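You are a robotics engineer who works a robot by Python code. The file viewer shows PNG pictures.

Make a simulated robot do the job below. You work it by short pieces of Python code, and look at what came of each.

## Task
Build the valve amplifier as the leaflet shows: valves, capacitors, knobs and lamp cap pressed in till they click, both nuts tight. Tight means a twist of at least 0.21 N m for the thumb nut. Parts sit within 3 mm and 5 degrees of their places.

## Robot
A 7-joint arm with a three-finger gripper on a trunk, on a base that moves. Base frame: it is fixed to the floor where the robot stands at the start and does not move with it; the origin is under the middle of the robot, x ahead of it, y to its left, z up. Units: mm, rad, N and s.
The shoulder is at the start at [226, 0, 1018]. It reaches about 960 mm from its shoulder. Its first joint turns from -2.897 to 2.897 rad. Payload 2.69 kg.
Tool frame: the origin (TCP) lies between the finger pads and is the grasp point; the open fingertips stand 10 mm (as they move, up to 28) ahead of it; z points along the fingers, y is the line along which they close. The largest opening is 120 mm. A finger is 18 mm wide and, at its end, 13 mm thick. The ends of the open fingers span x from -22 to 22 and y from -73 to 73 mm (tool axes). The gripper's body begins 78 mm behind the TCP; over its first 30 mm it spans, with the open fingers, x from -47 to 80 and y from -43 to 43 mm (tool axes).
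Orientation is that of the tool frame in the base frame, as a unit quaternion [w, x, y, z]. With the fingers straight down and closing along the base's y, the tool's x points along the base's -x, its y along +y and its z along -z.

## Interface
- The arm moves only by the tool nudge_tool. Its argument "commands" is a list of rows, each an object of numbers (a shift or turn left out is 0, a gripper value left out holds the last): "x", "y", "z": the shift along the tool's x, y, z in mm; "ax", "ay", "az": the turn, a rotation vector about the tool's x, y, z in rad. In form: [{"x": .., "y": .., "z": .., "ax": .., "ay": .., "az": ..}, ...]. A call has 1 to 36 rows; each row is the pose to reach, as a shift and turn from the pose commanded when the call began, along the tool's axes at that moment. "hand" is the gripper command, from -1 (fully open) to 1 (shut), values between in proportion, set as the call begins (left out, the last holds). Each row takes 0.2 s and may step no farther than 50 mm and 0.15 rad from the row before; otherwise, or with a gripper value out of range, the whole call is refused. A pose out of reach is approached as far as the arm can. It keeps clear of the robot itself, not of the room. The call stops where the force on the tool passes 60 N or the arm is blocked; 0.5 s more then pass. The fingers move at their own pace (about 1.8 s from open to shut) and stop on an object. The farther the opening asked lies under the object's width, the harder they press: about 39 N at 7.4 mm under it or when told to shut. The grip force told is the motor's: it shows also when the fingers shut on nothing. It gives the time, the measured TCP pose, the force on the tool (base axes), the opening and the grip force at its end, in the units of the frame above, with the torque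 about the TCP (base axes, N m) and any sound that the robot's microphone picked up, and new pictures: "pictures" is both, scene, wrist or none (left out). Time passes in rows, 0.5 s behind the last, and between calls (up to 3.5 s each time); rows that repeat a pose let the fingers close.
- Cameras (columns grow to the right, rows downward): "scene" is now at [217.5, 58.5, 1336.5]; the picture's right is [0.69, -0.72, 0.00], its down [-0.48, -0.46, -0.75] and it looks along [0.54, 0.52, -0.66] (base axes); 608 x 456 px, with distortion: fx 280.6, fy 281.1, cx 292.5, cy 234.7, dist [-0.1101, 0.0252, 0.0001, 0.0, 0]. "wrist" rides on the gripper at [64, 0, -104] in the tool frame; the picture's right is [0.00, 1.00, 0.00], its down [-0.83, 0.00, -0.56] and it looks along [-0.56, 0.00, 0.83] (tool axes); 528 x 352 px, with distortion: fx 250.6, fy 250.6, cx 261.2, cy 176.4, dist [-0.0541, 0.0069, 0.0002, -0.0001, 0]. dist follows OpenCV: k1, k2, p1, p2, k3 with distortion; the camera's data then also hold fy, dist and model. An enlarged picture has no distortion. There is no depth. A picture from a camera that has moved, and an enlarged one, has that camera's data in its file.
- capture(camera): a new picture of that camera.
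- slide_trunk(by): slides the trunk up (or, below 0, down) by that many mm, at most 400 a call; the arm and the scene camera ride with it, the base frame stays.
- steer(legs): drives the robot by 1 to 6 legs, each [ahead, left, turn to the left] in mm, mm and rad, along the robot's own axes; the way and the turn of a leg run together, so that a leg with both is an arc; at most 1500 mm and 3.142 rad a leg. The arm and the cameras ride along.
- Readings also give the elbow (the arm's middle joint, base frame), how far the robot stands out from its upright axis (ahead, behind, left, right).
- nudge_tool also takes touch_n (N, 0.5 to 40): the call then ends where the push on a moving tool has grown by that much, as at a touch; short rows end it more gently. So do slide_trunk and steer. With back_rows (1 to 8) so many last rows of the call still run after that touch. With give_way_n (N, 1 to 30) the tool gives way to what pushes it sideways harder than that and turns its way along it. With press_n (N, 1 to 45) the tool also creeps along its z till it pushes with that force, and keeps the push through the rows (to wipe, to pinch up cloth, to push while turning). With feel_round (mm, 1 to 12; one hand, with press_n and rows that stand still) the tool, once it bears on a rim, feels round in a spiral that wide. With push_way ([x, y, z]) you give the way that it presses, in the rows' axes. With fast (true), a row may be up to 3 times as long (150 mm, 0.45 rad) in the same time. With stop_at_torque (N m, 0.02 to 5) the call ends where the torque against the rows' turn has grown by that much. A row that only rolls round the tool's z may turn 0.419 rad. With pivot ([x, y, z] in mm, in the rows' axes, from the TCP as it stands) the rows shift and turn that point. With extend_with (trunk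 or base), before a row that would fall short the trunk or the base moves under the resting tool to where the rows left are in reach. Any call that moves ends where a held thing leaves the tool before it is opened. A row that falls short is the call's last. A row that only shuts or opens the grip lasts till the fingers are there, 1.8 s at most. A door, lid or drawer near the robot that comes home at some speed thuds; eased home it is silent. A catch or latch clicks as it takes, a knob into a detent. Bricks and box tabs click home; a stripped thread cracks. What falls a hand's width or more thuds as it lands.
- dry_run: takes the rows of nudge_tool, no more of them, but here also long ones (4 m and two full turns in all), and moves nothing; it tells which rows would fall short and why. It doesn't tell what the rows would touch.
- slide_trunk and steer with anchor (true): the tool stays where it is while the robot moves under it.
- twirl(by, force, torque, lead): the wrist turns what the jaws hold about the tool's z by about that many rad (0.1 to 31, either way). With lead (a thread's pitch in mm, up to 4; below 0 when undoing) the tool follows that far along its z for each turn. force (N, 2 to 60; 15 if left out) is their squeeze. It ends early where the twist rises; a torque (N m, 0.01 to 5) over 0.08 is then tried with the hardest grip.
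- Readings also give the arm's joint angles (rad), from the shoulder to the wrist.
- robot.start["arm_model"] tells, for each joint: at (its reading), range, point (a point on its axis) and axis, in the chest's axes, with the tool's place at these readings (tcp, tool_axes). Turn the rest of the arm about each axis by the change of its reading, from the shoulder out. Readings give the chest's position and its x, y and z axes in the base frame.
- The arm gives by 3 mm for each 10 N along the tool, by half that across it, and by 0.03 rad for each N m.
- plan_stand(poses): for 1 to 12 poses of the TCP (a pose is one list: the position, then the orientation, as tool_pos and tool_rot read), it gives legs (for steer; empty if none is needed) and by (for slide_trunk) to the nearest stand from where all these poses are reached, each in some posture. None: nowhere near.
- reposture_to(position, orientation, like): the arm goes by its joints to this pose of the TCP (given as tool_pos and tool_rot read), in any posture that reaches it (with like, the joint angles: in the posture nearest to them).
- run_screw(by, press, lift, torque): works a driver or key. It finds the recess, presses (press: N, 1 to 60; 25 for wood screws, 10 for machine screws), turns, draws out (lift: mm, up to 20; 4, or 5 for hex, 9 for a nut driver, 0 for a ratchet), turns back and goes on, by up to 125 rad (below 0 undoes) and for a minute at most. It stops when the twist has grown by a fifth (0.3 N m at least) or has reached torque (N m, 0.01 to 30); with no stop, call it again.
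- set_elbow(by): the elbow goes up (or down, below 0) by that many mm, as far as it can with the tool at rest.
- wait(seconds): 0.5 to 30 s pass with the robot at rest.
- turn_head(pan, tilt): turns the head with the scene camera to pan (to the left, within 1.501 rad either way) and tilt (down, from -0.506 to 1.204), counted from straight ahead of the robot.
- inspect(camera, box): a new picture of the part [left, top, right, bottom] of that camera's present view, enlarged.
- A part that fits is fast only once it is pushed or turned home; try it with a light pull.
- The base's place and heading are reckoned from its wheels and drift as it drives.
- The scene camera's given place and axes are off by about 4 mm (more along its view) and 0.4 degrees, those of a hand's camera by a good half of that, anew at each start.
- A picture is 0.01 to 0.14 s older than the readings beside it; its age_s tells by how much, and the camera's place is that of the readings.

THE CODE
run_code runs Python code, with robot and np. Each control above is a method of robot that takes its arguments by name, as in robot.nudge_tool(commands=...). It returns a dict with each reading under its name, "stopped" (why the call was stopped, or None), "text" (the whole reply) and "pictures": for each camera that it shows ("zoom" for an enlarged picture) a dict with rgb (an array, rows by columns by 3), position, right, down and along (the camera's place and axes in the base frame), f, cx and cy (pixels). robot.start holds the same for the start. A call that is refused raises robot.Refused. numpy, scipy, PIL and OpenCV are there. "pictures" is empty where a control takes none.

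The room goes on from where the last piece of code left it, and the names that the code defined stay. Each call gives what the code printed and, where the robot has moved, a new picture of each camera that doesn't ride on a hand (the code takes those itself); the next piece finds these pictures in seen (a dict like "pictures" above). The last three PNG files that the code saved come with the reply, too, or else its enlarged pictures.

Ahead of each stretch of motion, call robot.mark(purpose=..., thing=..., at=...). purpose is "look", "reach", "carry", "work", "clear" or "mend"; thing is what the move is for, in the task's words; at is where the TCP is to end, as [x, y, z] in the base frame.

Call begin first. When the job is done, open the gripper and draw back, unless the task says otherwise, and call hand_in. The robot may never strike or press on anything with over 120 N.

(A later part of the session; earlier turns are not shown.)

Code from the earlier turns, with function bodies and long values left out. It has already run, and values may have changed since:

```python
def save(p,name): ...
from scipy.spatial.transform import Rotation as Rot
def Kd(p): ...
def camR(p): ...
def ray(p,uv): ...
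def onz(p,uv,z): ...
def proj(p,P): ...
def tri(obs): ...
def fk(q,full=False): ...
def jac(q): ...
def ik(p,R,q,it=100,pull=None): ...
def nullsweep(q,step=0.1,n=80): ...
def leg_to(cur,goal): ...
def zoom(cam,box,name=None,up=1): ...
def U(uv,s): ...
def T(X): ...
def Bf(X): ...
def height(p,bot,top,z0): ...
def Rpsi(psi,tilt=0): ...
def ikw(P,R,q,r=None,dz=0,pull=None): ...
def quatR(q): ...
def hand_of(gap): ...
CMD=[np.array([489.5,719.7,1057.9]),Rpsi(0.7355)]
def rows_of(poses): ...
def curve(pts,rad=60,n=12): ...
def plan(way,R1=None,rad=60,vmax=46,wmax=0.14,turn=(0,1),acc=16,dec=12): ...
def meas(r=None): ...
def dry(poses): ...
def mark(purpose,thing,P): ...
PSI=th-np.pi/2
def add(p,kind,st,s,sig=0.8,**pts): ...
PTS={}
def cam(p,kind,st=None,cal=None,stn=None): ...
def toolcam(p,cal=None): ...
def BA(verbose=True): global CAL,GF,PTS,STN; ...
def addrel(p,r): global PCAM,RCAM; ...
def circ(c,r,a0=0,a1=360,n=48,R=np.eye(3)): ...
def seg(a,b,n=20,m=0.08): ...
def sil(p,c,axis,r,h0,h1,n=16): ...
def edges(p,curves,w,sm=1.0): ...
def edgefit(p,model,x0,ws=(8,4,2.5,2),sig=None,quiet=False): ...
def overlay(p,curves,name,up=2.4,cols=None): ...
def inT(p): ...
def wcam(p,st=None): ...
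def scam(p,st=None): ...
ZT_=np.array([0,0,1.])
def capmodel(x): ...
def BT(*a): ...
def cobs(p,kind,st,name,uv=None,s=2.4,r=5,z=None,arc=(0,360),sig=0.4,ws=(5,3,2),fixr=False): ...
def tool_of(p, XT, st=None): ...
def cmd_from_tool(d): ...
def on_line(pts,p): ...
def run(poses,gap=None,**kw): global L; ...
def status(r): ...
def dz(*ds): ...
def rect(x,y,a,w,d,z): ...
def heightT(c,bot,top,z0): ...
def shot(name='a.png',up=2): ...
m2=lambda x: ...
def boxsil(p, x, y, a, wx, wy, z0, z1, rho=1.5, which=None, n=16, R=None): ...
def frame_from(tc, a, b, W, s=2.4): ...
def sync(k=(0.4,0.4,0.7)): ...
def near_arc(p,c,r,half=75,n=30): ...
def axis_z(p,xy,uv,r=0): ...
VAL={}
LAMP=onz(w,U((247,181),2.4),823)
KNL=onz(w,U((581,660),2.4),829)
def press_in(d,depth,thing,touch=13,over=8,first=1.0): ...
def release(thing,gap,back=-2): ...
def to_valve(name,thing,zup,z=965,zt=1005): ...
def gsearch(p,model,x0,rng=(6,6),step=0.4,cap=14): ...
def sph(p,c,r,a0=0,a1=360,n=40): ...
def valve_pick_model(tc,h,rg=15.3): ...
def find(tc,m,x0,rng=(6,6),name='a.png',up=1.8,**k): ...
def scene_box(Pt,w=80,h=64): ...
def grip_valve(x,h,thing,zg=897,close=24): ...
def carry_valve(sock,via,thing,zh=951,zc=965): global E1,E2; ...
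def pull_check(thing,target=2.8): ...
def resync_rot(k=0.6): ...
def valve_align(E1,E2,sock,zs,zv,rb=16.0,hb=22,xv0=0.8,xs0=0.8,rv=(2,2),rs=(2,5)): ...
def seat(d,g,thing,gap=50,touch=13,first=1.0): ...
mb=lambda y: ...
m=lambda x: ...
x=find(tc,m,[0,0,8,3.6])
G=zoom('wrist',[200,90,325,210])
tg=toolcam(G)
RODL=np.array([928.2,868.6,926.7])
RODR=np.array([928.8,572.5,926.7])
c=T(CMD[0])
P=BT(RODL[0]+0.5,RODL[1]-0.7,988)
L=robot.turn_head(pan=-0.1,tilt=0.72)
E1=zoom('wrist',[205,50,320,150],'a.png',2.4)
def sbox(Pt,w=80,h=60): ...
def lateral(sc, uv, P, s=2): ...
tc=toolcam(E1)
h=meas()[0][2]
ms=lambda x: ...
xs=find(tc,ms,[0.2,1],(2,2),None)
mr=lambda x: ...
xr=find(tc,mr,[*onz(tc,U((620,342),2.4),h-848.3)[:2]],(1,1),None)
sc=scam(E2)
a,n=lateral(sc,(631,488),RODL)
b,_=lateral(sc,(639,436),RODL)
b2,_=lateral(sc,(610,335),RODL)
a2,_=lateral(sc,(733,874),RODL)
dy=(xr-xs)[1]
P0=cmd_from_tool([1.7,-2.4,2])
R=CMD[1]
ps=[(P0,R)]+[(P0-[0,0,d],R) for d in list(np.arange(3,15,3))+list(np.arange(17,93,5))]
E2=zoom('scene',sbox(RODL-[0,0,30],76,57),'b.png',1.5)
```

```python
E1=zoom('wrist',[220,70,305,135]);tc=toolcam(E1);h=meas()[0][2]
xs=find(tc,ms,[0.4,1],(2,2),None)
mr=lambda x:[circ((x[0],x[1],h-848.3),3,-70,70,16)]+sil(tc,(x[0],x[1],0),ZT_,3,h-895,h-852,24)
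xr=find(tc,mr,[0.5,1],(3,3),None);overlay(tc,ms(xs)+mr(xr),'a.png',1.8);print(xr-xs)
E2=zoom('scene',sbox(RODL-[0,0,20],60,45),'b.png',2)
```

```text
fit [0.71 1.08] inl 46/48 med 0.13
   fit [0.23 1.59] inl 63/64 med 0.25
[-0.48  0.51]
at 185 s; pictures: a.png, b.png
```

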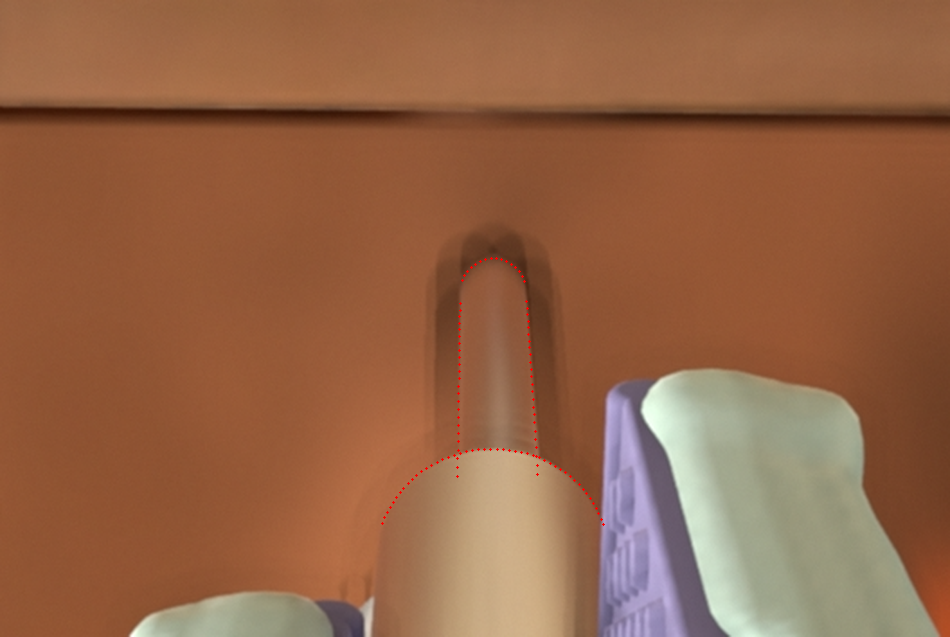

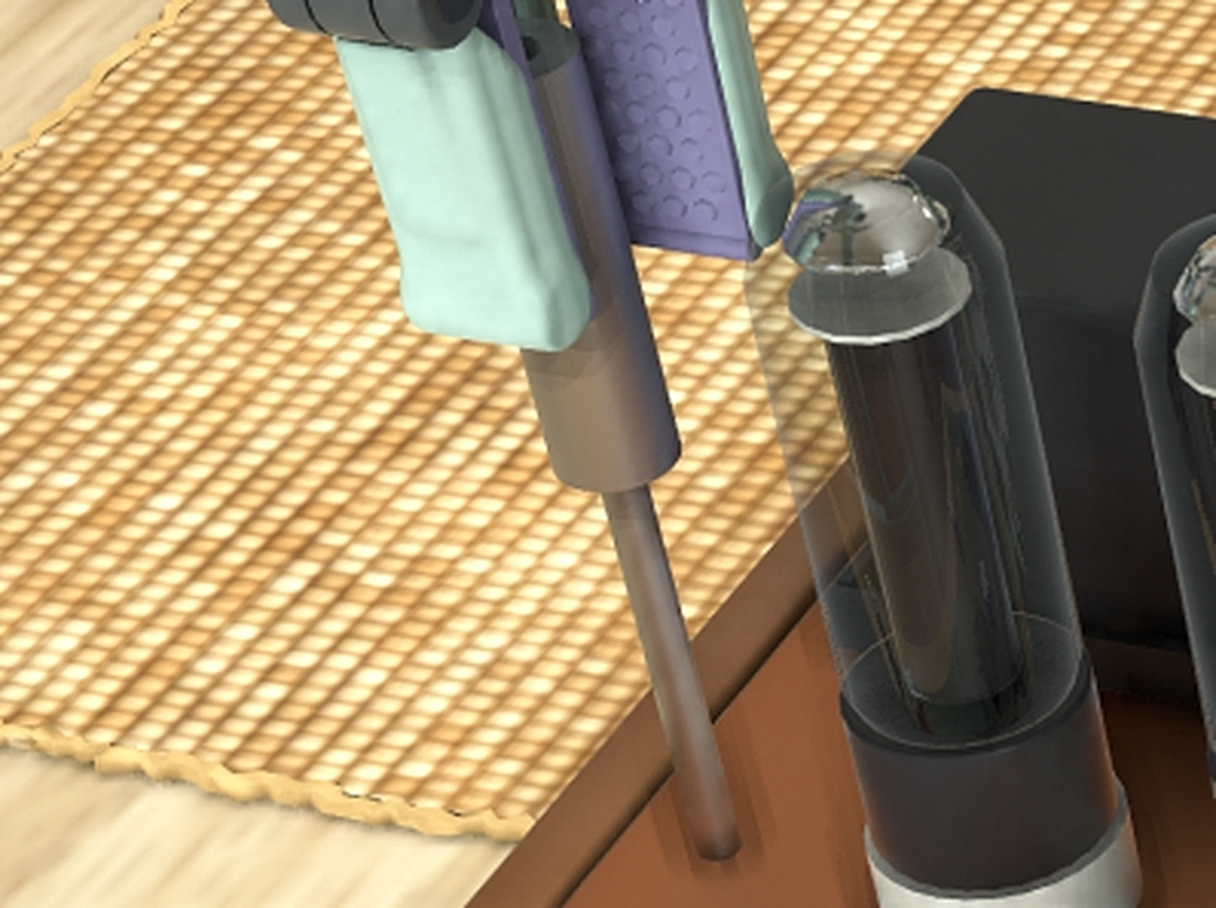

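```python
P0=cmd_from_tool([-0.3,1.0,-1]);R=CMD[1]
ps=[(P0,R),(P0,R)]+[(P0-[0,0,d],R) for d in [2,5]+list(np.arange(9,72,5))]
mark('carry','sleeve',P0-[0,0,65])
r=run(ps,touch_n=7)
E2=zoom('scene',sbox(RODL-[0,0,40],76,57),'b.png',1.5)
```

```text
t 187.0 T [927.1 868.9 963.4] meas-cmd [-0.1 -0.4  0. ] rot [ 1. -2.  2.] F [-0.1 -0.7 -0.5] M [-0.   -0.03 -0.01] gap 14.4 grip 23.7 trunk 60.0 q [-0.74  1.85  1.37  0.94 -1.68 -1.89  1.68]
  >> stopped in row 5: the force on the tool changed by as much as was asked; the commanded pose now lies on the row's line, as far along as the tool got
at 187 s; pictures: scene, b.png
```

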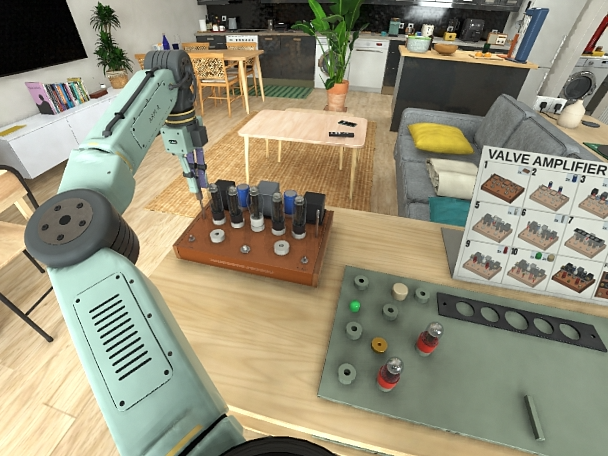

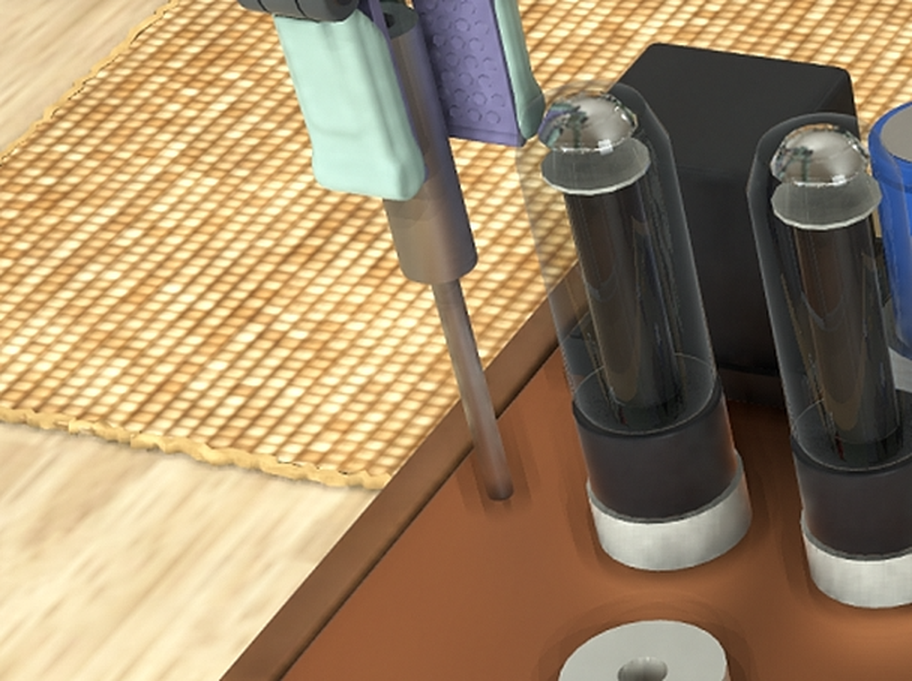

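```python
E1=zoom('wrist',[220,70,305,135]);tc=toolcam(E1);h=meas()[0][2]
xs=find(tc,ms,[0.4,1],(2,2),None)
xr=find(tc,mr,[0.5,1],(3,3),None);overlay(tc,ms(xs)+mr(xr),'a.png',1.5);print(xr-xs)
E2=zoom('scene',sbox(RODL-[0,0,20],60,45),'b.png',2);sc=scam(E2)
xa=find(sc,lambda x:sil(sc,(x[0],x[1],0),ZT_,3,855,905),RODL[:2],(0,3),None,sig=[0.01,5]);xb=find(sc,lambda x:sil(sc,(x[0],x[1],0),ZT_,8,914,930),RODL[:2],(0,3),None,sig=[0.01,5]);print((xa-xb)[1]*0.8)
shot('c.png')
```

```text
fit [0.82 0.95] inl 45/48 med 0.19
   fit [3.3  1.32] inl 56/64 med 0.43
[2.48 0.37]
   fit [928.2  869.34] inl 30/32 med 0.18
   fit [928.2  869.36] inl 30/32 med 0.14
-0.02118841464225625
at 187 s; pictures: a.png, b.png, c.png
```

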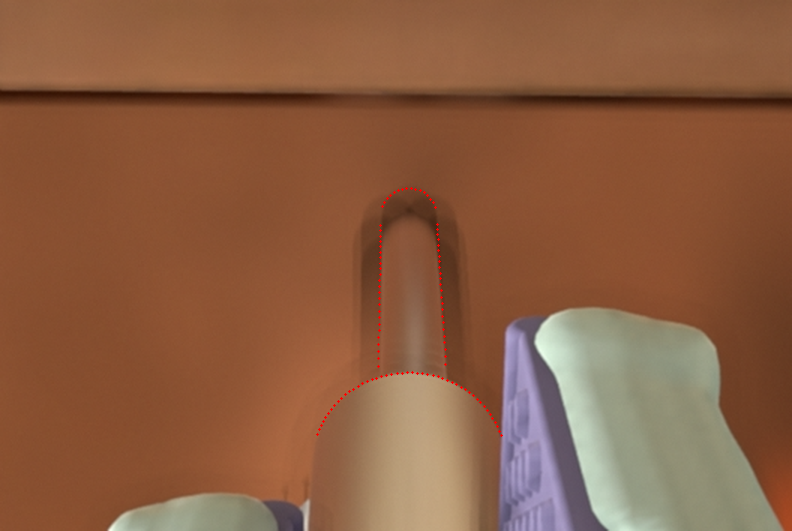

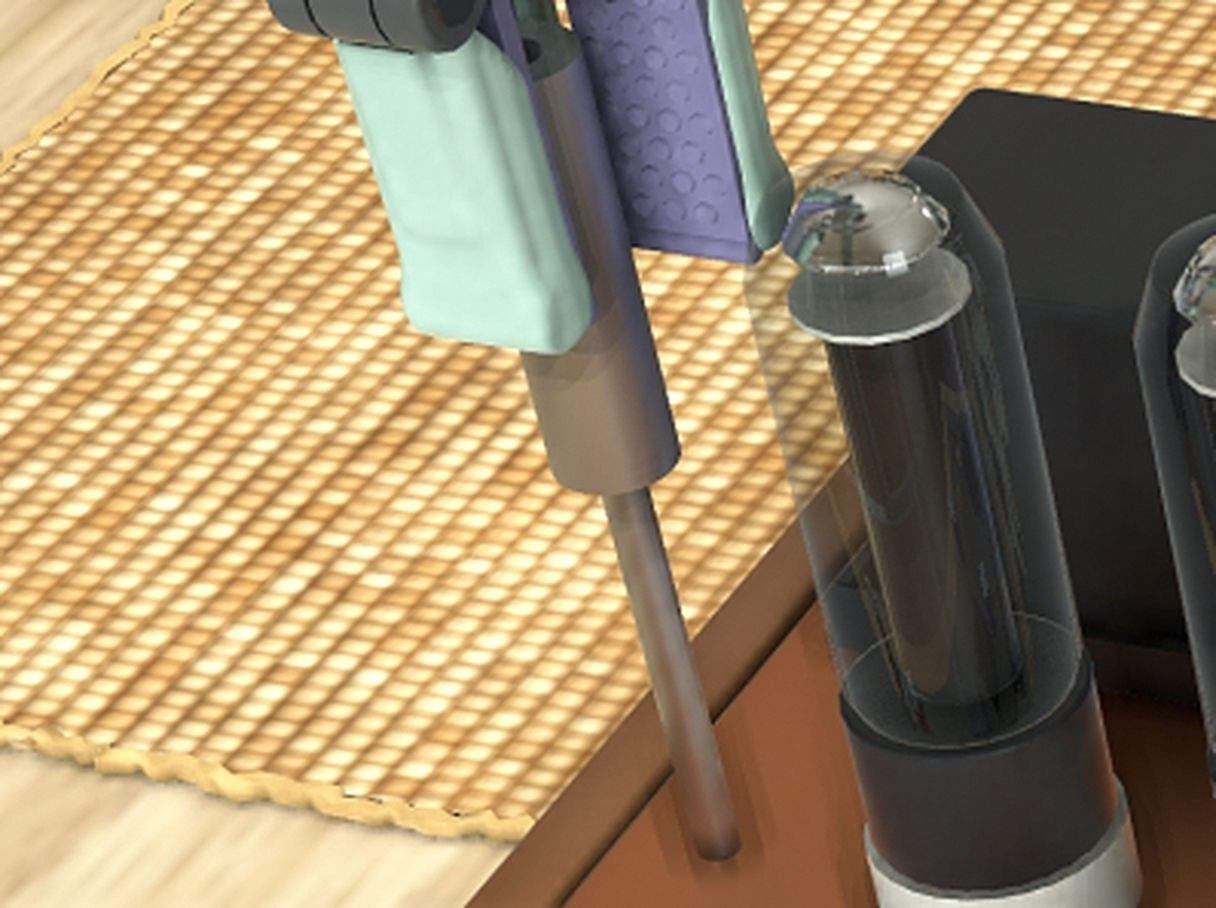

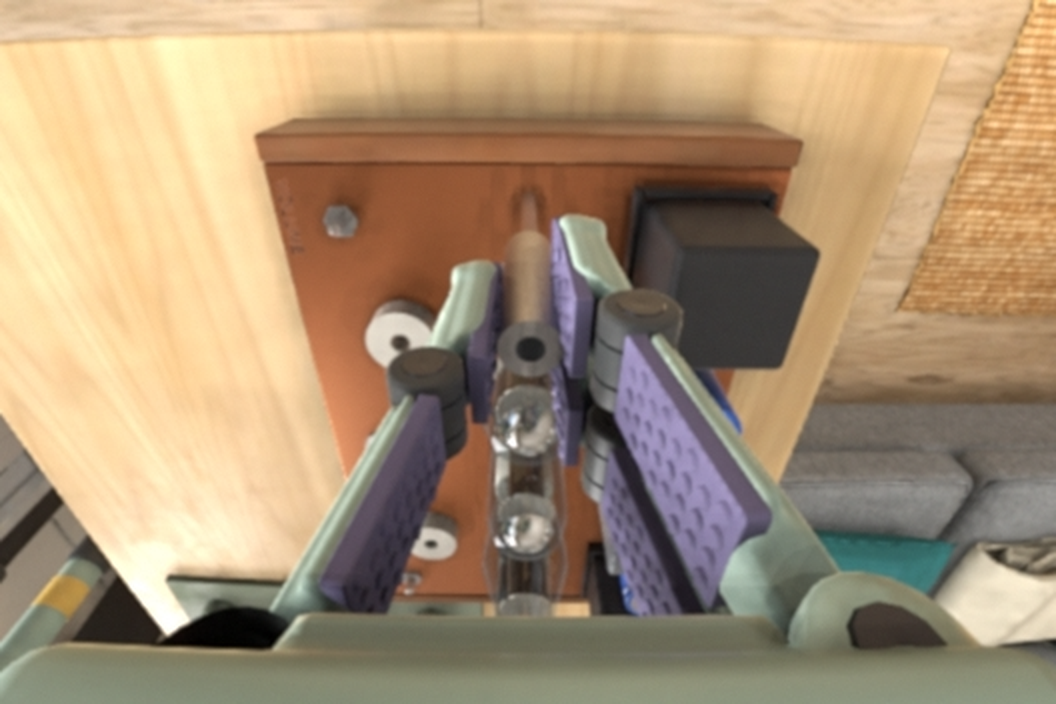

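```python
mark('carry','sleeve',CMD[0]-[0,0,63])
r=run(dz(0,0,0),press_n=8,feel_round=1.5);resync_rot()
E2=zoom('scene',sbox(RODL-[0,0,40],76,57),'b.png',1.5)
```

```text
t 207.8 T [927.4 869.7 900.7] meas-cmd [0. 0. 0.] rot [ 0. -7.  7.] F [1.1 0.4 6.2] M [-0.03 -0.13 -0.02] gap 14.4 grip 23.5 trunk 60.0 q [-0.79  1.69  1.29  1.07 -1.55 -1.87  1.62]
  >> the tool went since the first touch: [-0.4, 0.1, -0.2]
at 208 s; pictures: scene, b.png
```

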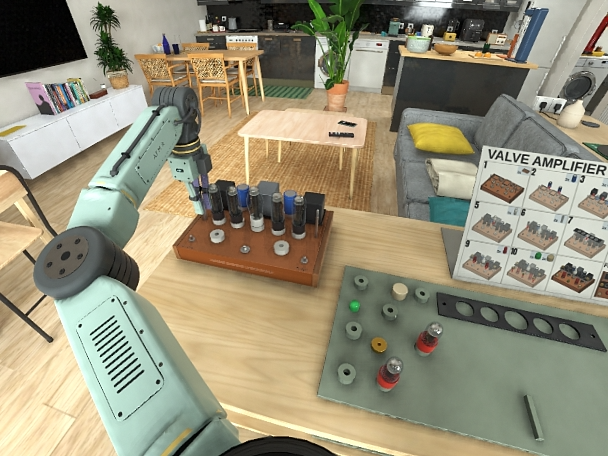

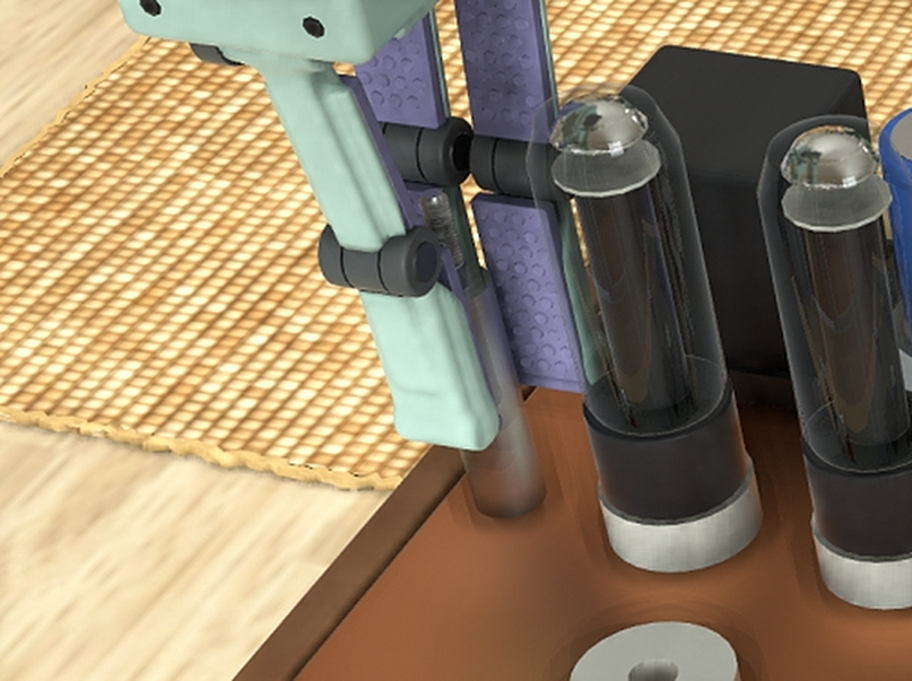

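```python
CMD[0]=CMD[0]-[0,0,2]
release('sleeve',32)
c=T(CMD[0]);P=BT(c[0]-25,c[1]-30,1008)
r=run(plan([BT(c[0],c[1],1008),P],Rpsi(PSI+0.004),rad=30,dec=14));sync()
b0=np.array(L['robot x, y, heading']);sv=BT(0,-60,0)
mark('reach','sleeve',CMD[0]+sv)
r=robot.steer(legs=[leg_to(b0,[b0[0]+sv[0],b0[1]+sv[1],b0[2]])]);L=r;b1=np.array(L['robot x, y, heading']);print(b0,b1,T([*(b1-b0)[:2],0]))
Rb=Rot.from_euler('z',b1[2]-b0[2]).as_matrix()
CMD[0]=Rb@(CMD[0]-[b0[0],b0[1],0])+[b1[0],b1[1],0];CMD[1]=Rb@CMD[1];status(r)
H1=zoom('scene',[150,170,330,300],'a.png',2);H2=zoom('scene',[320,250,500,400],'b.png',2)
```

```text
t 209.4 T [927.4 869.8 900.8] meas-cmd [0.  0.1 2.1] rot [ 0. -3.  3.] F [ 0.1 -0.1  0.4] M [ 0.01 -0.02 -0.02] gap 32.1 grip 0.1 trunk 60.0 q [-0.79  1.69  1.29  1.07 -1.55 -1.87  1.62]
t 211.1 T [ 900.1  841.5 1002.8] meas-cmd [-2.2  1.8 -5.2] rot [-4. -1.  2.] F [-0.6 -1.   0.4] M [-0.02  0.03  0.  ] gap 32.1 grip 0.0 trunk 60.0 q [-0.82  1.91  1.32  1.08 -1.76 -1.94  1.58]
[ 25.1  466.9    0.74] [ 42.9  412.5    0.74] [ -3.69 -57.12   0.  ]
t 212.4 T [ 899.5  782.6 1003. ] meas-cmd [ 2.1 -1.4 -1.4] rot [-4. -1.  1.] F [ 0.4  0.5 -0.4] M [ 0.01 -0.   -0.03] gap 32.1 grip 0.1 trunk 61.0 q [-0.82  1.9   1.32  1.08 -1.76 -1.94  1.58]
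at 212 s; pictures: scene, a.png, b.png
```

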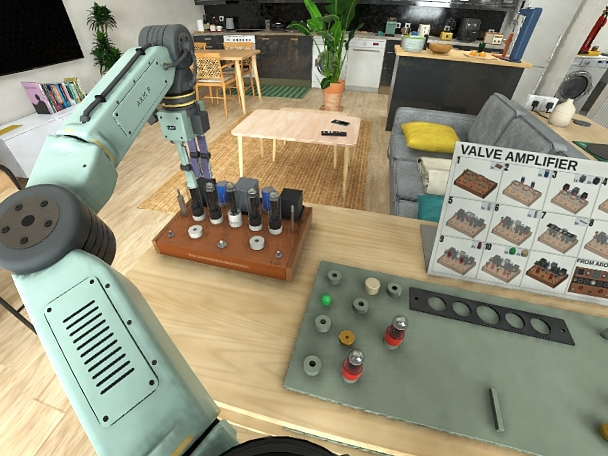

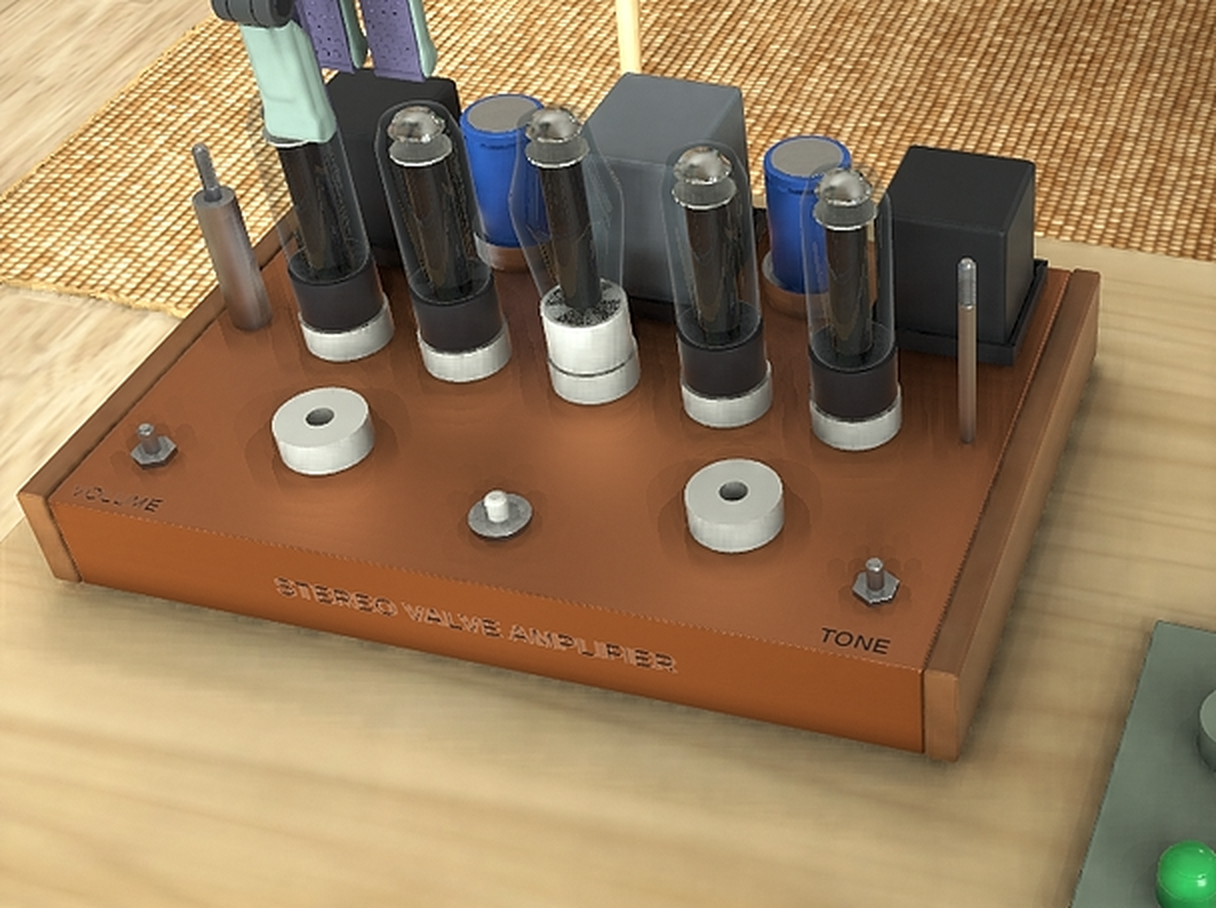

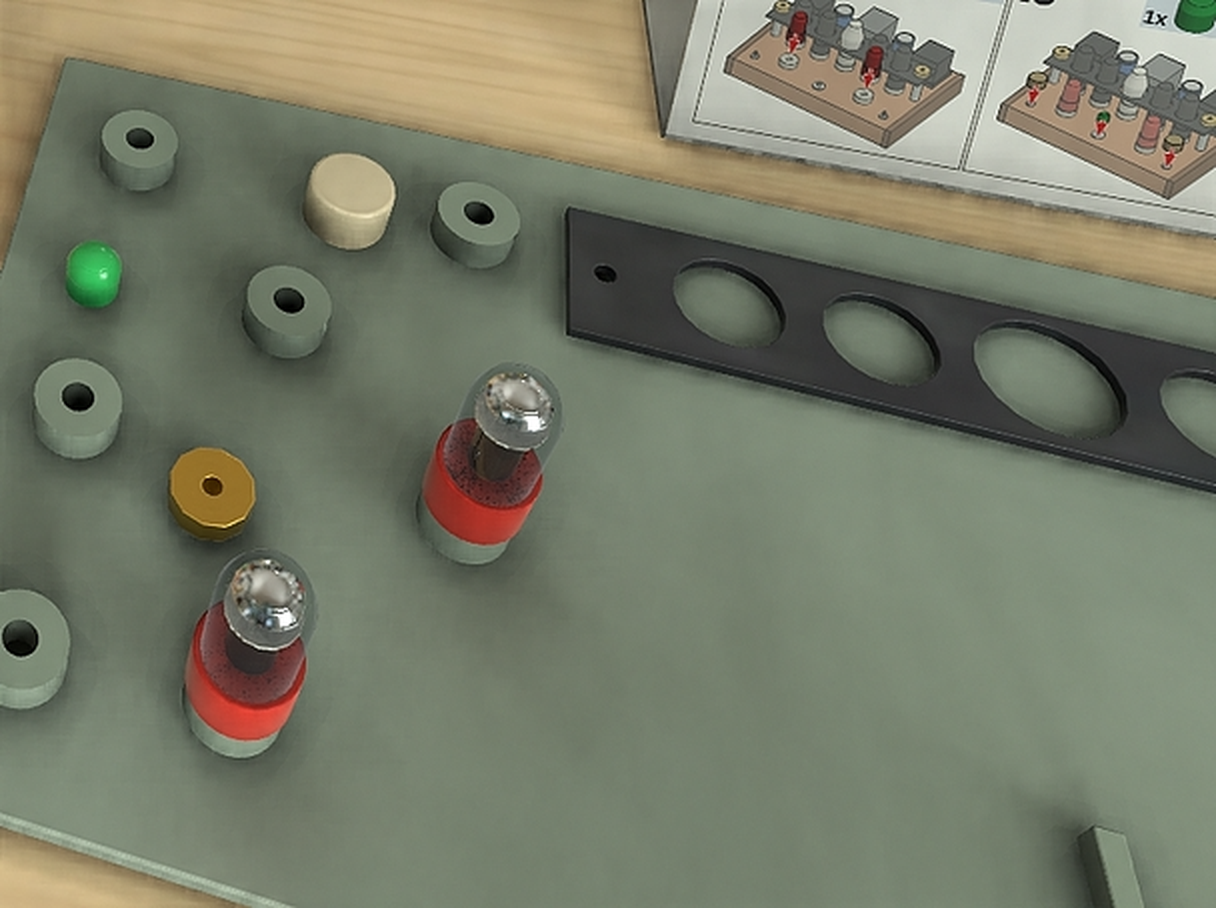

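```python
h1,h2=scam(H1,2),scam(H2,2);A_=[];B_=[]
for c,n,uv,Pt in [(h1,'FL',(319,416),T(PTS['FL'])),(h1,'FR',(733,491),T(PTS['FR'])),(h1,'tone',(876,563),T(PTS['tone'])),(h1,'rodR',(966,262),RODR),(h1,'rodL',(199,147),RODL),(h2,'nutL',(212,486),T(PTS['nutL'])),(h2,'ph0',(604,273),T(PTS['ph0']))]+[(h2,n,uv,np.r_[VAL[n],825]) for n,uv in dict(bk2=(140,138),bk4=(479,213),bk3=(288,300),bk1=(78,396),rect=(20,637)).items()]:
    X=onz(c,U(uv,2),Pt[2]);print(n,Pt.round(1),(X-Pt).round(1));A_.append(Pt[:2]);B_.append(X[:2])
A_=np.array(A_);B_=np.array(B_);ca,cb=A_.mean(0),B_.mean(0);a_,b_=A_-ca,B_-cb;ang=np.arctan2((a_[:,0]*b_[:,1]-a_[:,1]*b_[:,0]).sum(),(a_*b_).sum());print(ang,cb-ca)
R2d=np.array([[np.cos(ang),-np.sin(ang)],[np.sin(ang),np.cos(ang)]])
def NW(Pt):
    Pt=np.array(Pt,float);Pt[:2]=R2d@(Pt[:2]-ca)+cb;return Pt
print('vol',onz(h1,U((146,428),2),860.3),'lamp',onz(h1,U((497,497),2),859),'sleeve top z',axis_z(h1,NW(RODL)[:2],U((214,197),2)))
```

```text
FL [866.2 800.6 859.7] [0.5 2.1 0. ]
FR [866.8 640.8 859.7] [0.2 1.5 0. ]
tone [845.1 582.7 860. ] [0.2 0.9 0. ]
rodR [928.8 572.5 926.7] [0.2 2.1 0. ]
rodL [928.2 868.6 926.7] [-0.6  1.1  0. ]
nutL [701.  409.6 822.8] [-0.   1.7  0. ]
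ph0 [828.1 277.1 814.8] [-0.1  1.8 -0. ]
bk2 [840.9 453.8 825. ] [-0.5  1.7  0. ]
bk4 [836.8 324.2 825. ] [-0.5  1.9  0. ]
bk3 [779.1 391.  825. ] [-0.8  2.   0. ]
bk1 [721.3 457.7 825. ] [-0.4  1.5  0. ]
rect [636.7 460.3 825. ] [-0.4  1.5  0. ]
-0.0005812899392771722 [-0.18  1.65]
vol [844.08 859.38 860.3 ] lamp [843.85 720.96 859.  ] sleeve top z 904.2757110013258
at 212 s; pictures: none, as the robot has not moved
```

```python
VOL=np.array([844.3,859.8,860.3]);TONE=NW(T(PTS['tone']));LAMPP=np.array([844.1,721.8,859.0])
RODL=NW(RODL);RODR=NW(RODR)
for n in list(PTS): PTS[n]=Bf(NW(T(PTS[n])))
for n in VAL: VAL[n]=NW(np.r_[VAL[n],0])[:2]
LAMP=NW(LAMP);KNL=NW(KNL)
sync();c=T(CMD[0]);s=T(PTS['sp1']);P=BT(s[0],s[1],908)
up=plan([BT(830,560,1003),BT(790,100,955),BT(s[0]-2,s[1]+25,925),P],Rpsi(PSI+0.004),rad=70);print(len(up));dry(up)
mark('reach','sleeve',P)
r=run(up,gap=40);sync()
p=zoom('wrist',[190,60,340,190]);addrel(p,L);tc=toolcam(p);h=CMD[0][2]
m=lambda x:[circ((x[0],x[1],h-867),x[2]),circ((x[0],x[1],h-867),x[3],n=24)]
x=find(tc,m,[0,0,8,3.6])
```

```text
23
every row is in reach
t 217.5 T [ 828.3 -102.9  911. ] meas-cmd [4.2 0.4 3. ] rot [-4.  2.  2.] F [ 0.6  0.2 -0.2] M [-0.04  0.01 -0.03] gap 39.5 grip 0.0 trunk 61.0 q [ 0.99  1.84  1.62  0.55 -1.76 -1.77  0.38]
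   fit [-0.25 -2.46  7.96  3.59] inl 70/72 med 0.09
at 217 s; pictures: scene, a.png
```

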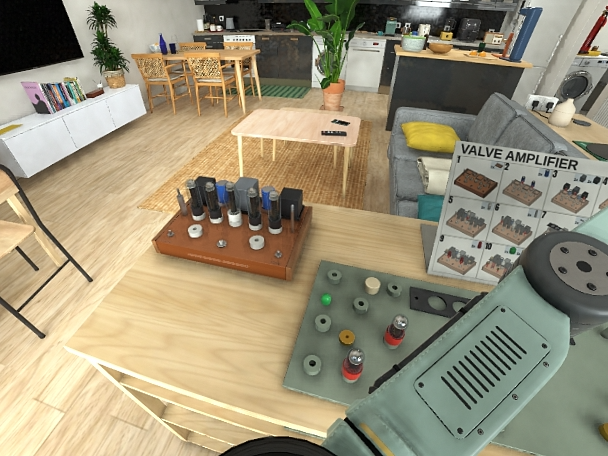

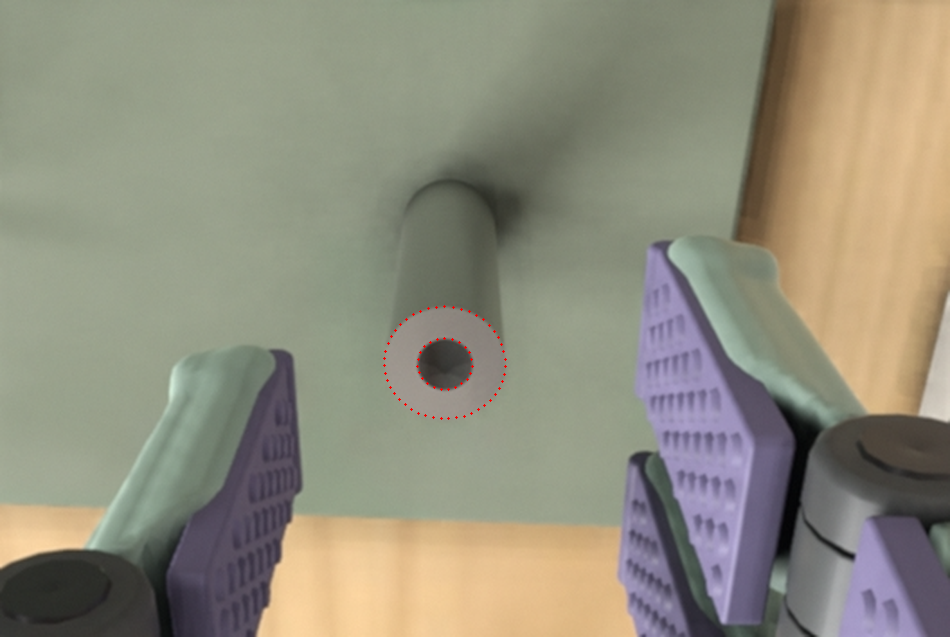

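```python
P=cmd_from_tool([x[0]-0.5,x[1]-0.6,h-864]);mark('reach','sleeve',P)
run(plan([P+[0,0,28],P],rad=20,vmax=24,dec=5),gap=30)
run(dz(0,0),gap=8)
G=zoom('wrist',[200,90,325,210]);tg=toolcam(G)
xt=find(tg,lambda x:[circ(x,8),circ(x,3.6,n=24)],[0.5,0.8,-3],(4,2),None,sig=[5,5,3])
c=T(CMD[0]);P=BT(RODR[0]-0.8,RODR[1]-0.3,987)
ps=plan([BT(c[0]-2,c[1]+8,912),BT(805,300,985),BT(RODR[0]-8,RODR[1]-25,1000),P],rad=60,dec=8);print(len(ps));dry(ps)
mark('carry','sleeve',P);run(ps)
E1=zoom('wrist',[205,50,320,150]);addrel(E1,L)
E2=zoom('scene',sbox(RODR,60,45))
def rod_align(E1,E2,ROD,zb,rs=8,top=(8,25)):
    tc=toolcam(E1);h=meas()[0][2];sc=scam(E2)
    ms=lambda x:[circ((x[0],x[1],zb),rs,-70,70)]
    xs=find(tc,ms,[0.6,1],(2,2),None)
    mr=lambda x:sil(tc,(0.5,x[1],0),ZT_,3,h-915,h-855,24)
    xr=find(tc,mr,[0.5,0.5],(0,5),None,sig=[.01,9]);overlay(tc,ms(xs)+mr(xr),'a.png',1.6);dy=xr[1]-xs[1]
    ma=lambda x:sil(sc,(ROD[0],x[1],0),ZT_,3,860,922);xa=find(sc,ma,[0,ROD[1]],(0,4),None,sig=[0.01,9])
    mb=lambda x:sil(sc,(ROD[0]-dy,x[1],0),ZT_,rs,h-zb+1,h-zb+18);xb=find(sc,mb,[0,xa[1]],(0,5),None,sig=[0.01,9]);overlay(sc,ma(xa)+mb(xb),'b.png',1.4)
    print('shift',xa[1]-xb[1],dy);return np.array([xa[1]-xb[1],dy])
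d=rod_align(E1,E2,RODR,xt[2]+56.3)
```

```text
t 218.8 T [ 823.3 -104.8  862.7] meas-cmd [ 0.6 -0.9 -1.3] rot [-4.  2.  2.] F [ 0.1 -0.2 -0.3] M [-0.02 -0.   -0.02] gap 30.4 grip 0.1 trunk 61.0 q [ 0.92  1.79  1.65  0.71 -1.77 -1.68  0.29]
t 220.4 T [ 822.9 -104.8  863.4] meas-cmd [ 0.2 -0.8 -0.6] rot [-2. -4.  2.] F [ 0.8  0.  -0. ] M [ 0.01 -0.11  0.01] gap 14.4 grip 22.7 trunk 61.0 q [ 0.91  1.79  1.65  0.73 -1.77 -1.68  0.28]
   fit [ 0.81  0.63 -4.28] inl 65/72 med 0.19
20
every row is in reach
t 224.8 T [928.2 571.2 984.3] meas-cmd [ 0.4 -2.6 -2.7] rot [-2. -1. -0.] F [ 0.2  0.2 -0.3] M [-0.01  0.01 -0.03] gap 14.4 grip 24.1 trunk 61.0 q [-0.65  1.9   1.29  1.43 -1.88 -1.88  1.04]
   fit [-1.03  1.33] inl 46/48 med 0.27
   fit [0.5  1.64] inl 26/48 med 0.59
   fit [  0.   574.19] inl 30/32 med 0.16
   fit [  0.   569.51] inl 15/32 med 0.96
shift 4.68189996994488 0.308447154533811
at 225 s; pictures: scene, a.png, b.png
```

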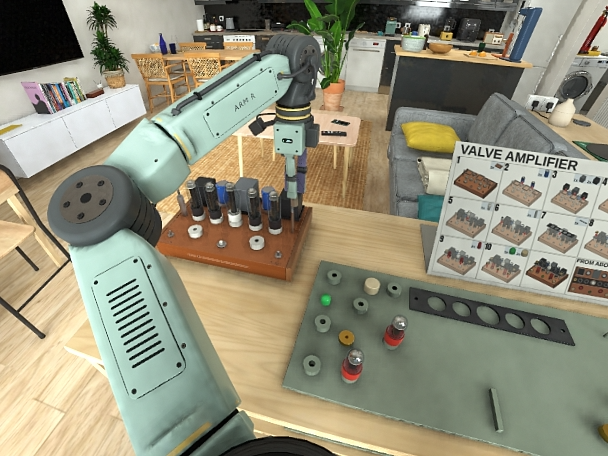

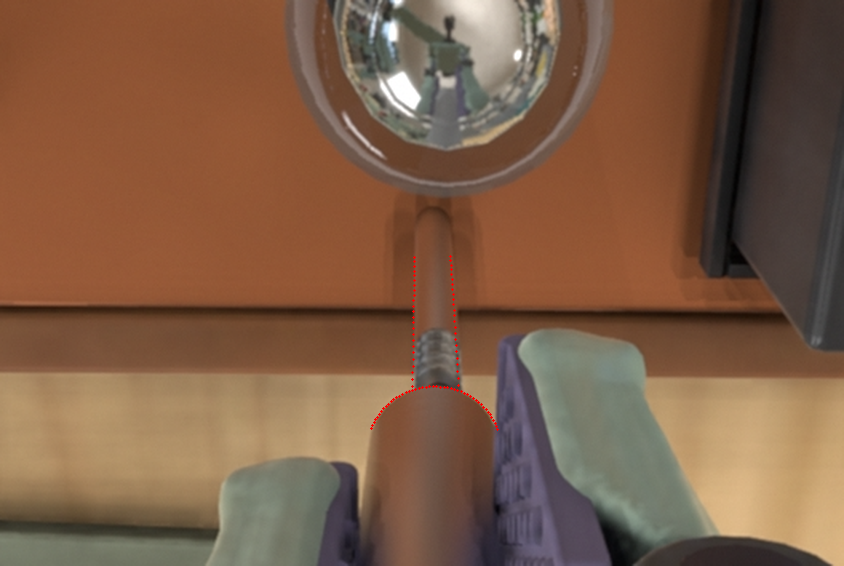

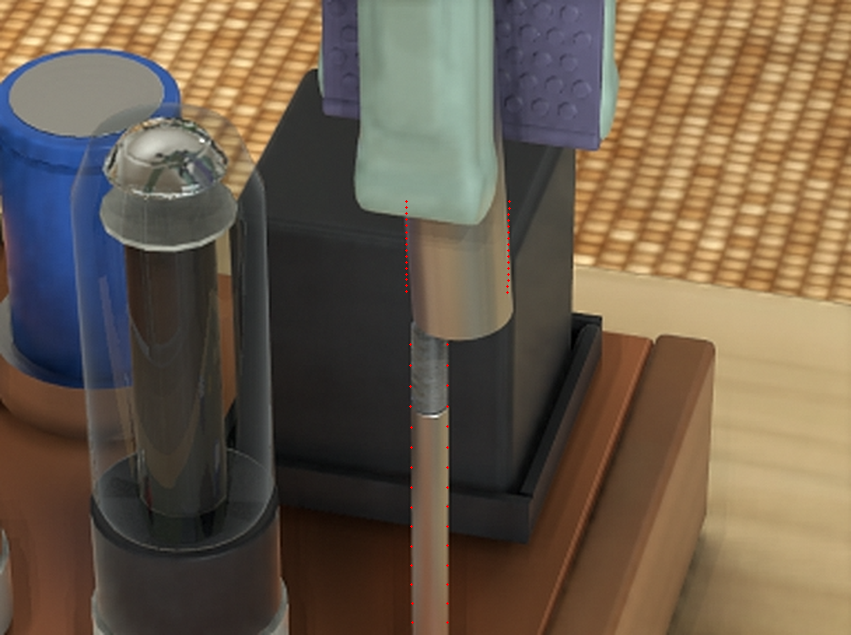

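```python
G=zoom('wrist',[200,90,325,210]);tg=toolcam(G)
xt=find(tg,lambda x:[circ(x,8),circ(x,3.6,n=24)],xt,(3,2),None,sig=[5,5,0.5])
xb_=find(tg,lambda x:[circ((x[0],x[1],xt[2]+56.2),8,-70,70)],[-1,1.3],(2,2),None)
overlay(tg,[circ(xt,8),circ((*xb_,xt[2]+56.2),8,-80,80)],'a.png',1.6)
sc=scam(E2);h=meas()[0][2]
def mb(x):
    ax=np.array([0,x[2],1.]);ax/=np.linalg.norm(ax);c=np.array([RODR[0]-0.3,x[0],x[1]]);s_=sil(sc,c,ax,8,1,30)
    return [sil(sc,c,ax,8,1,16)[0],sil(sc,c,ax,8,1,16)[1],near_arc(sc,c,8,70)]
xq=find(sc,mb,[569,h-52,0.04],(2,4),'b.png',1.4);print(xq[2])
```

```text
fit [ 2.97  0.64 -6.12] inl 64/72 med 0.19
   fit [-0.31  1.28] inl 46/48 med 0.34
   fit [568.84 929.76   0.05] inl 60/62 med 0.27
0.05232328017221414
at 225 s; pictures: a.png, b.png
```

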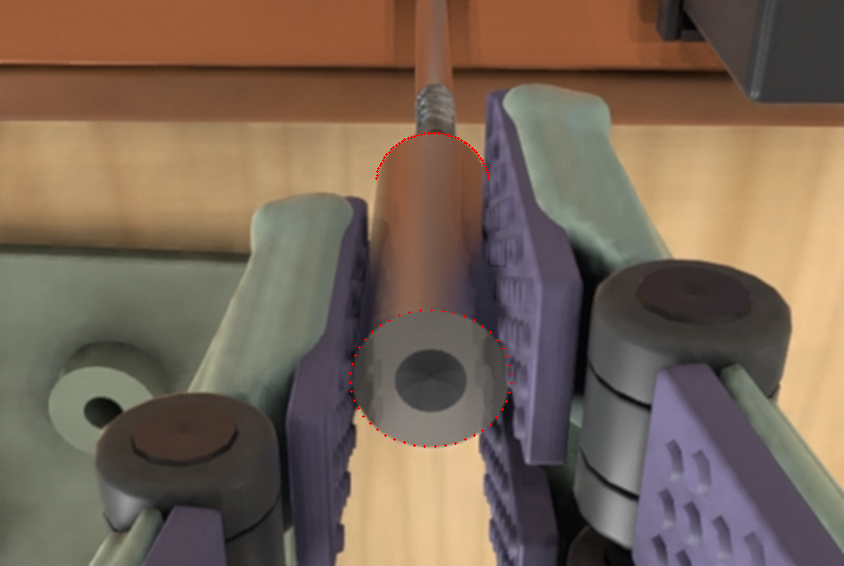

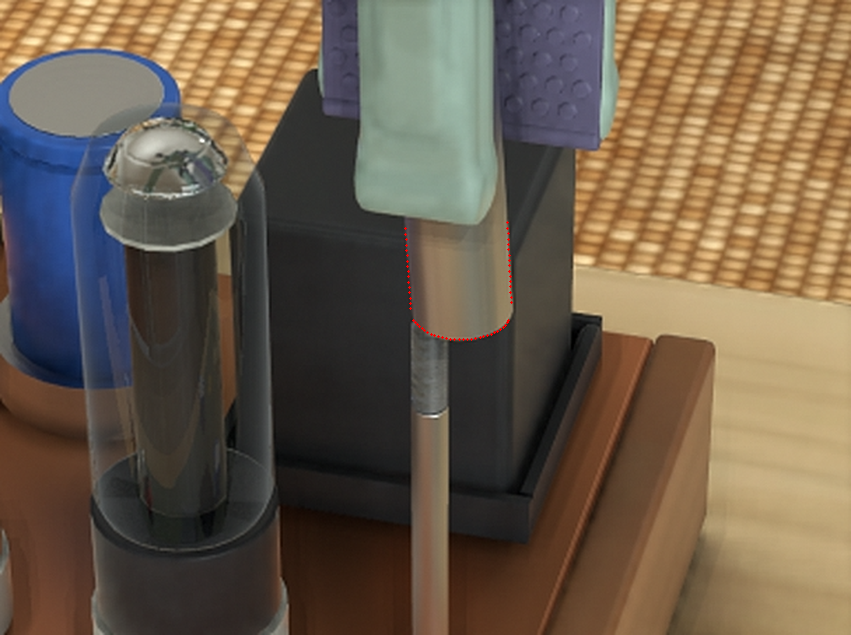

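```python
def about(pivot_tool,wT,shiftT):
    Rw=Rot.from_rotvec(Bf(wT)).as_matrix();piv=CMD[0]+CMD[1]@np.array(pivot_tool,float)
    return piv+Rw@(CMD[0]-piv)+Bf(shiftT),Rw@CMD[1]
P,R=about([-0.3,1.3,50],[0.054,0.010,0],[0.3,5.35,1.0])
mark('carry','sleeve',P)
r=run(plan([P],R,vmax=5,acc=3,dec=3))
E1=zoom('wrist',[205,50,320,150]);E2=zoom('scene',sbox(RODR,60,45));sc=scam(E2);h=meas()[0][2];tc=toolcam(E1)
xa=find(sc,lambda x:sil(sc,(RODR[0],x[1],0),ZT_,3,860,915),[0,RODR[1]],(0,4),None,sig=[0.01,9])
xq=find(sc,mb,[574,931,0.0],(3,4),'b.png',1.4);print(xa[1]-xq[0],xq[2])
ms=lambda x:[circ((x[0],x[1],50.1),8,-70,70)];xs=find(tc,ms,[-0.3,1.3],(2,2),None)
ax=CMD[1].T@np.array([0,0,-1.]);mr=lambda x:sil(tc,(xs[0],x[1],50),ax,3,22,80,24)
xr=find(tc,mr,[0,1],(0,4),None,sig=[.01,9]);overlay(tc,ms(xs)+mr(xr),'a.png',1.6);print('dy',xr[1]-xs[1])
```

```text
t 225.7 T [929.1 574.2 987.2] meas-cmd [ 0.4 -2.2 -0.8] rot [-3.  0.  4.] F [ 0.  -1.  -0.7] M [-0.01  0.04 -0.01] gap 14.4 grip 23.4 trunk 61.0 q [-0.63  1.93  1.32  1.42 -1.87 -1.89  1.05]
   fit [  0.   574.17] inl 28/32 med 0.02
   fit [574.8  931.31   0.  ] inl 62/62 med 0.12
-0.6318723574772775 0.003074028785975687
   fit [0.52 2.06] inl 28/48 med 0.70
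   fit [0.   0.87] inl 36/48 med 0.21
dy -1.1844957204613407
at 226 s; pictures: scene, b.png, a.png
```

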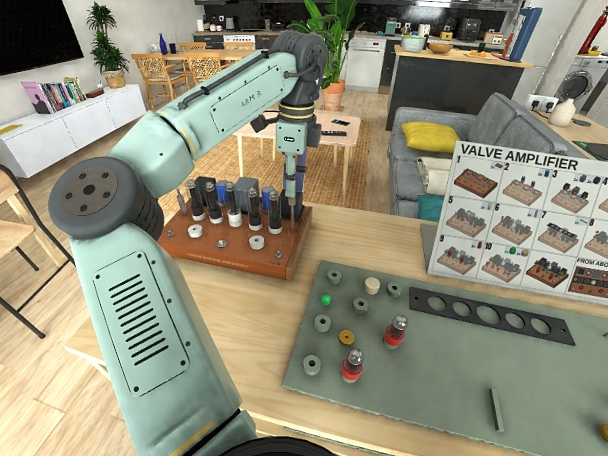

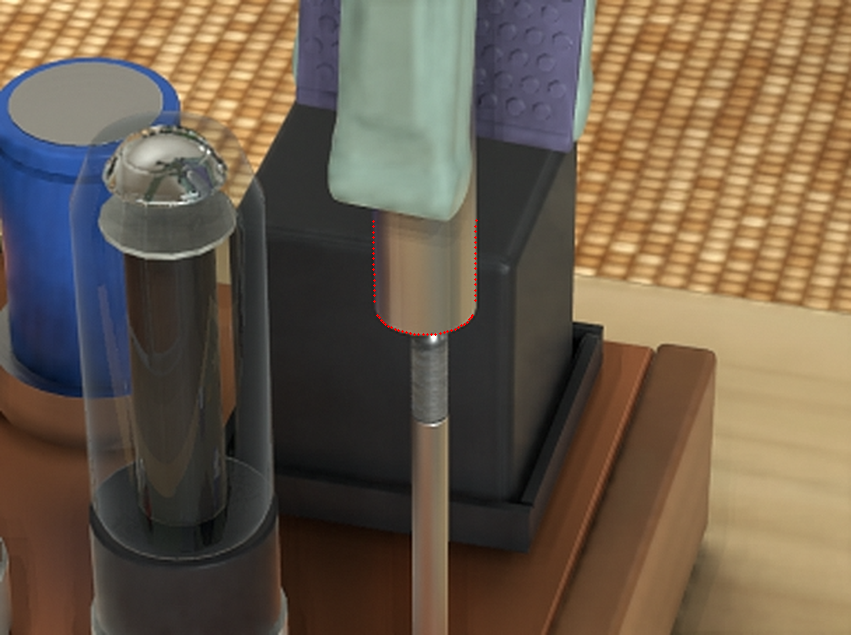

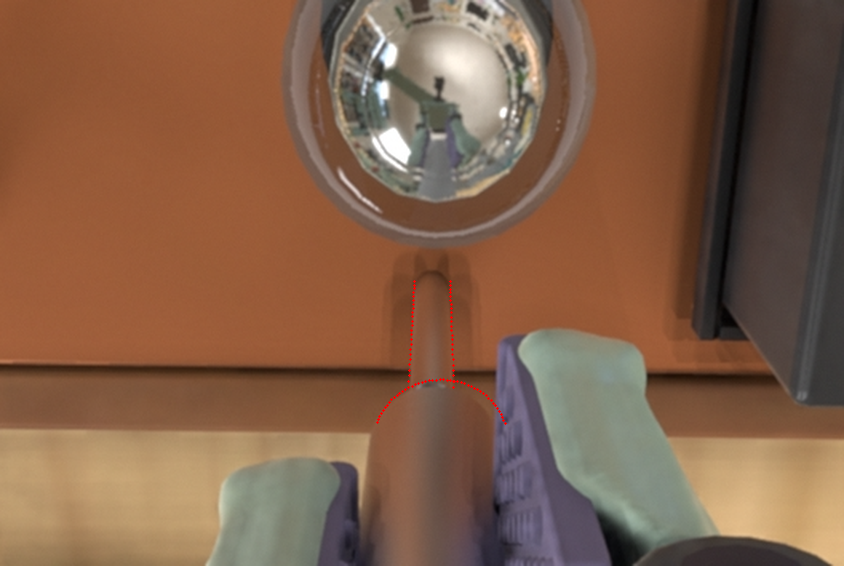

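```python
P0=CMD[0]+BT(-0.3,-0.5,-2);R=CMD[1]
ps=[(P0,R)]+[(P0-[0,0,d],R) for d in list(np.arange(3,28,3))+list(np.arange(32,95,5))]
mark('carry','sleeve',P0-[0,0,85])
r=run(ps,touch_n=9)
E2=zoom('scene',sbox(RODR-[0,0,30],76,57),'b.png',1.5)
```

```text
t 228.2 T [929.3 573.1 964.6] meas-cmd [ 1.  -2.8  0. ] rot [-5. -1.  4.] F [ 0.5 -0.3  1.1] M [-0.01 -0.01 -0.03] gap 14.4 grip 23.5 trunk 62.0 q [-0.65  1.9   1.33  1.46 -1.84 -1.87  1.03]
  >> stopped in row 10: the force on the tool changed by as much as was asked; the commanded pose now lies on the row's line, as far along as the tool got
at 228 s; pictures: scene, b.png
```

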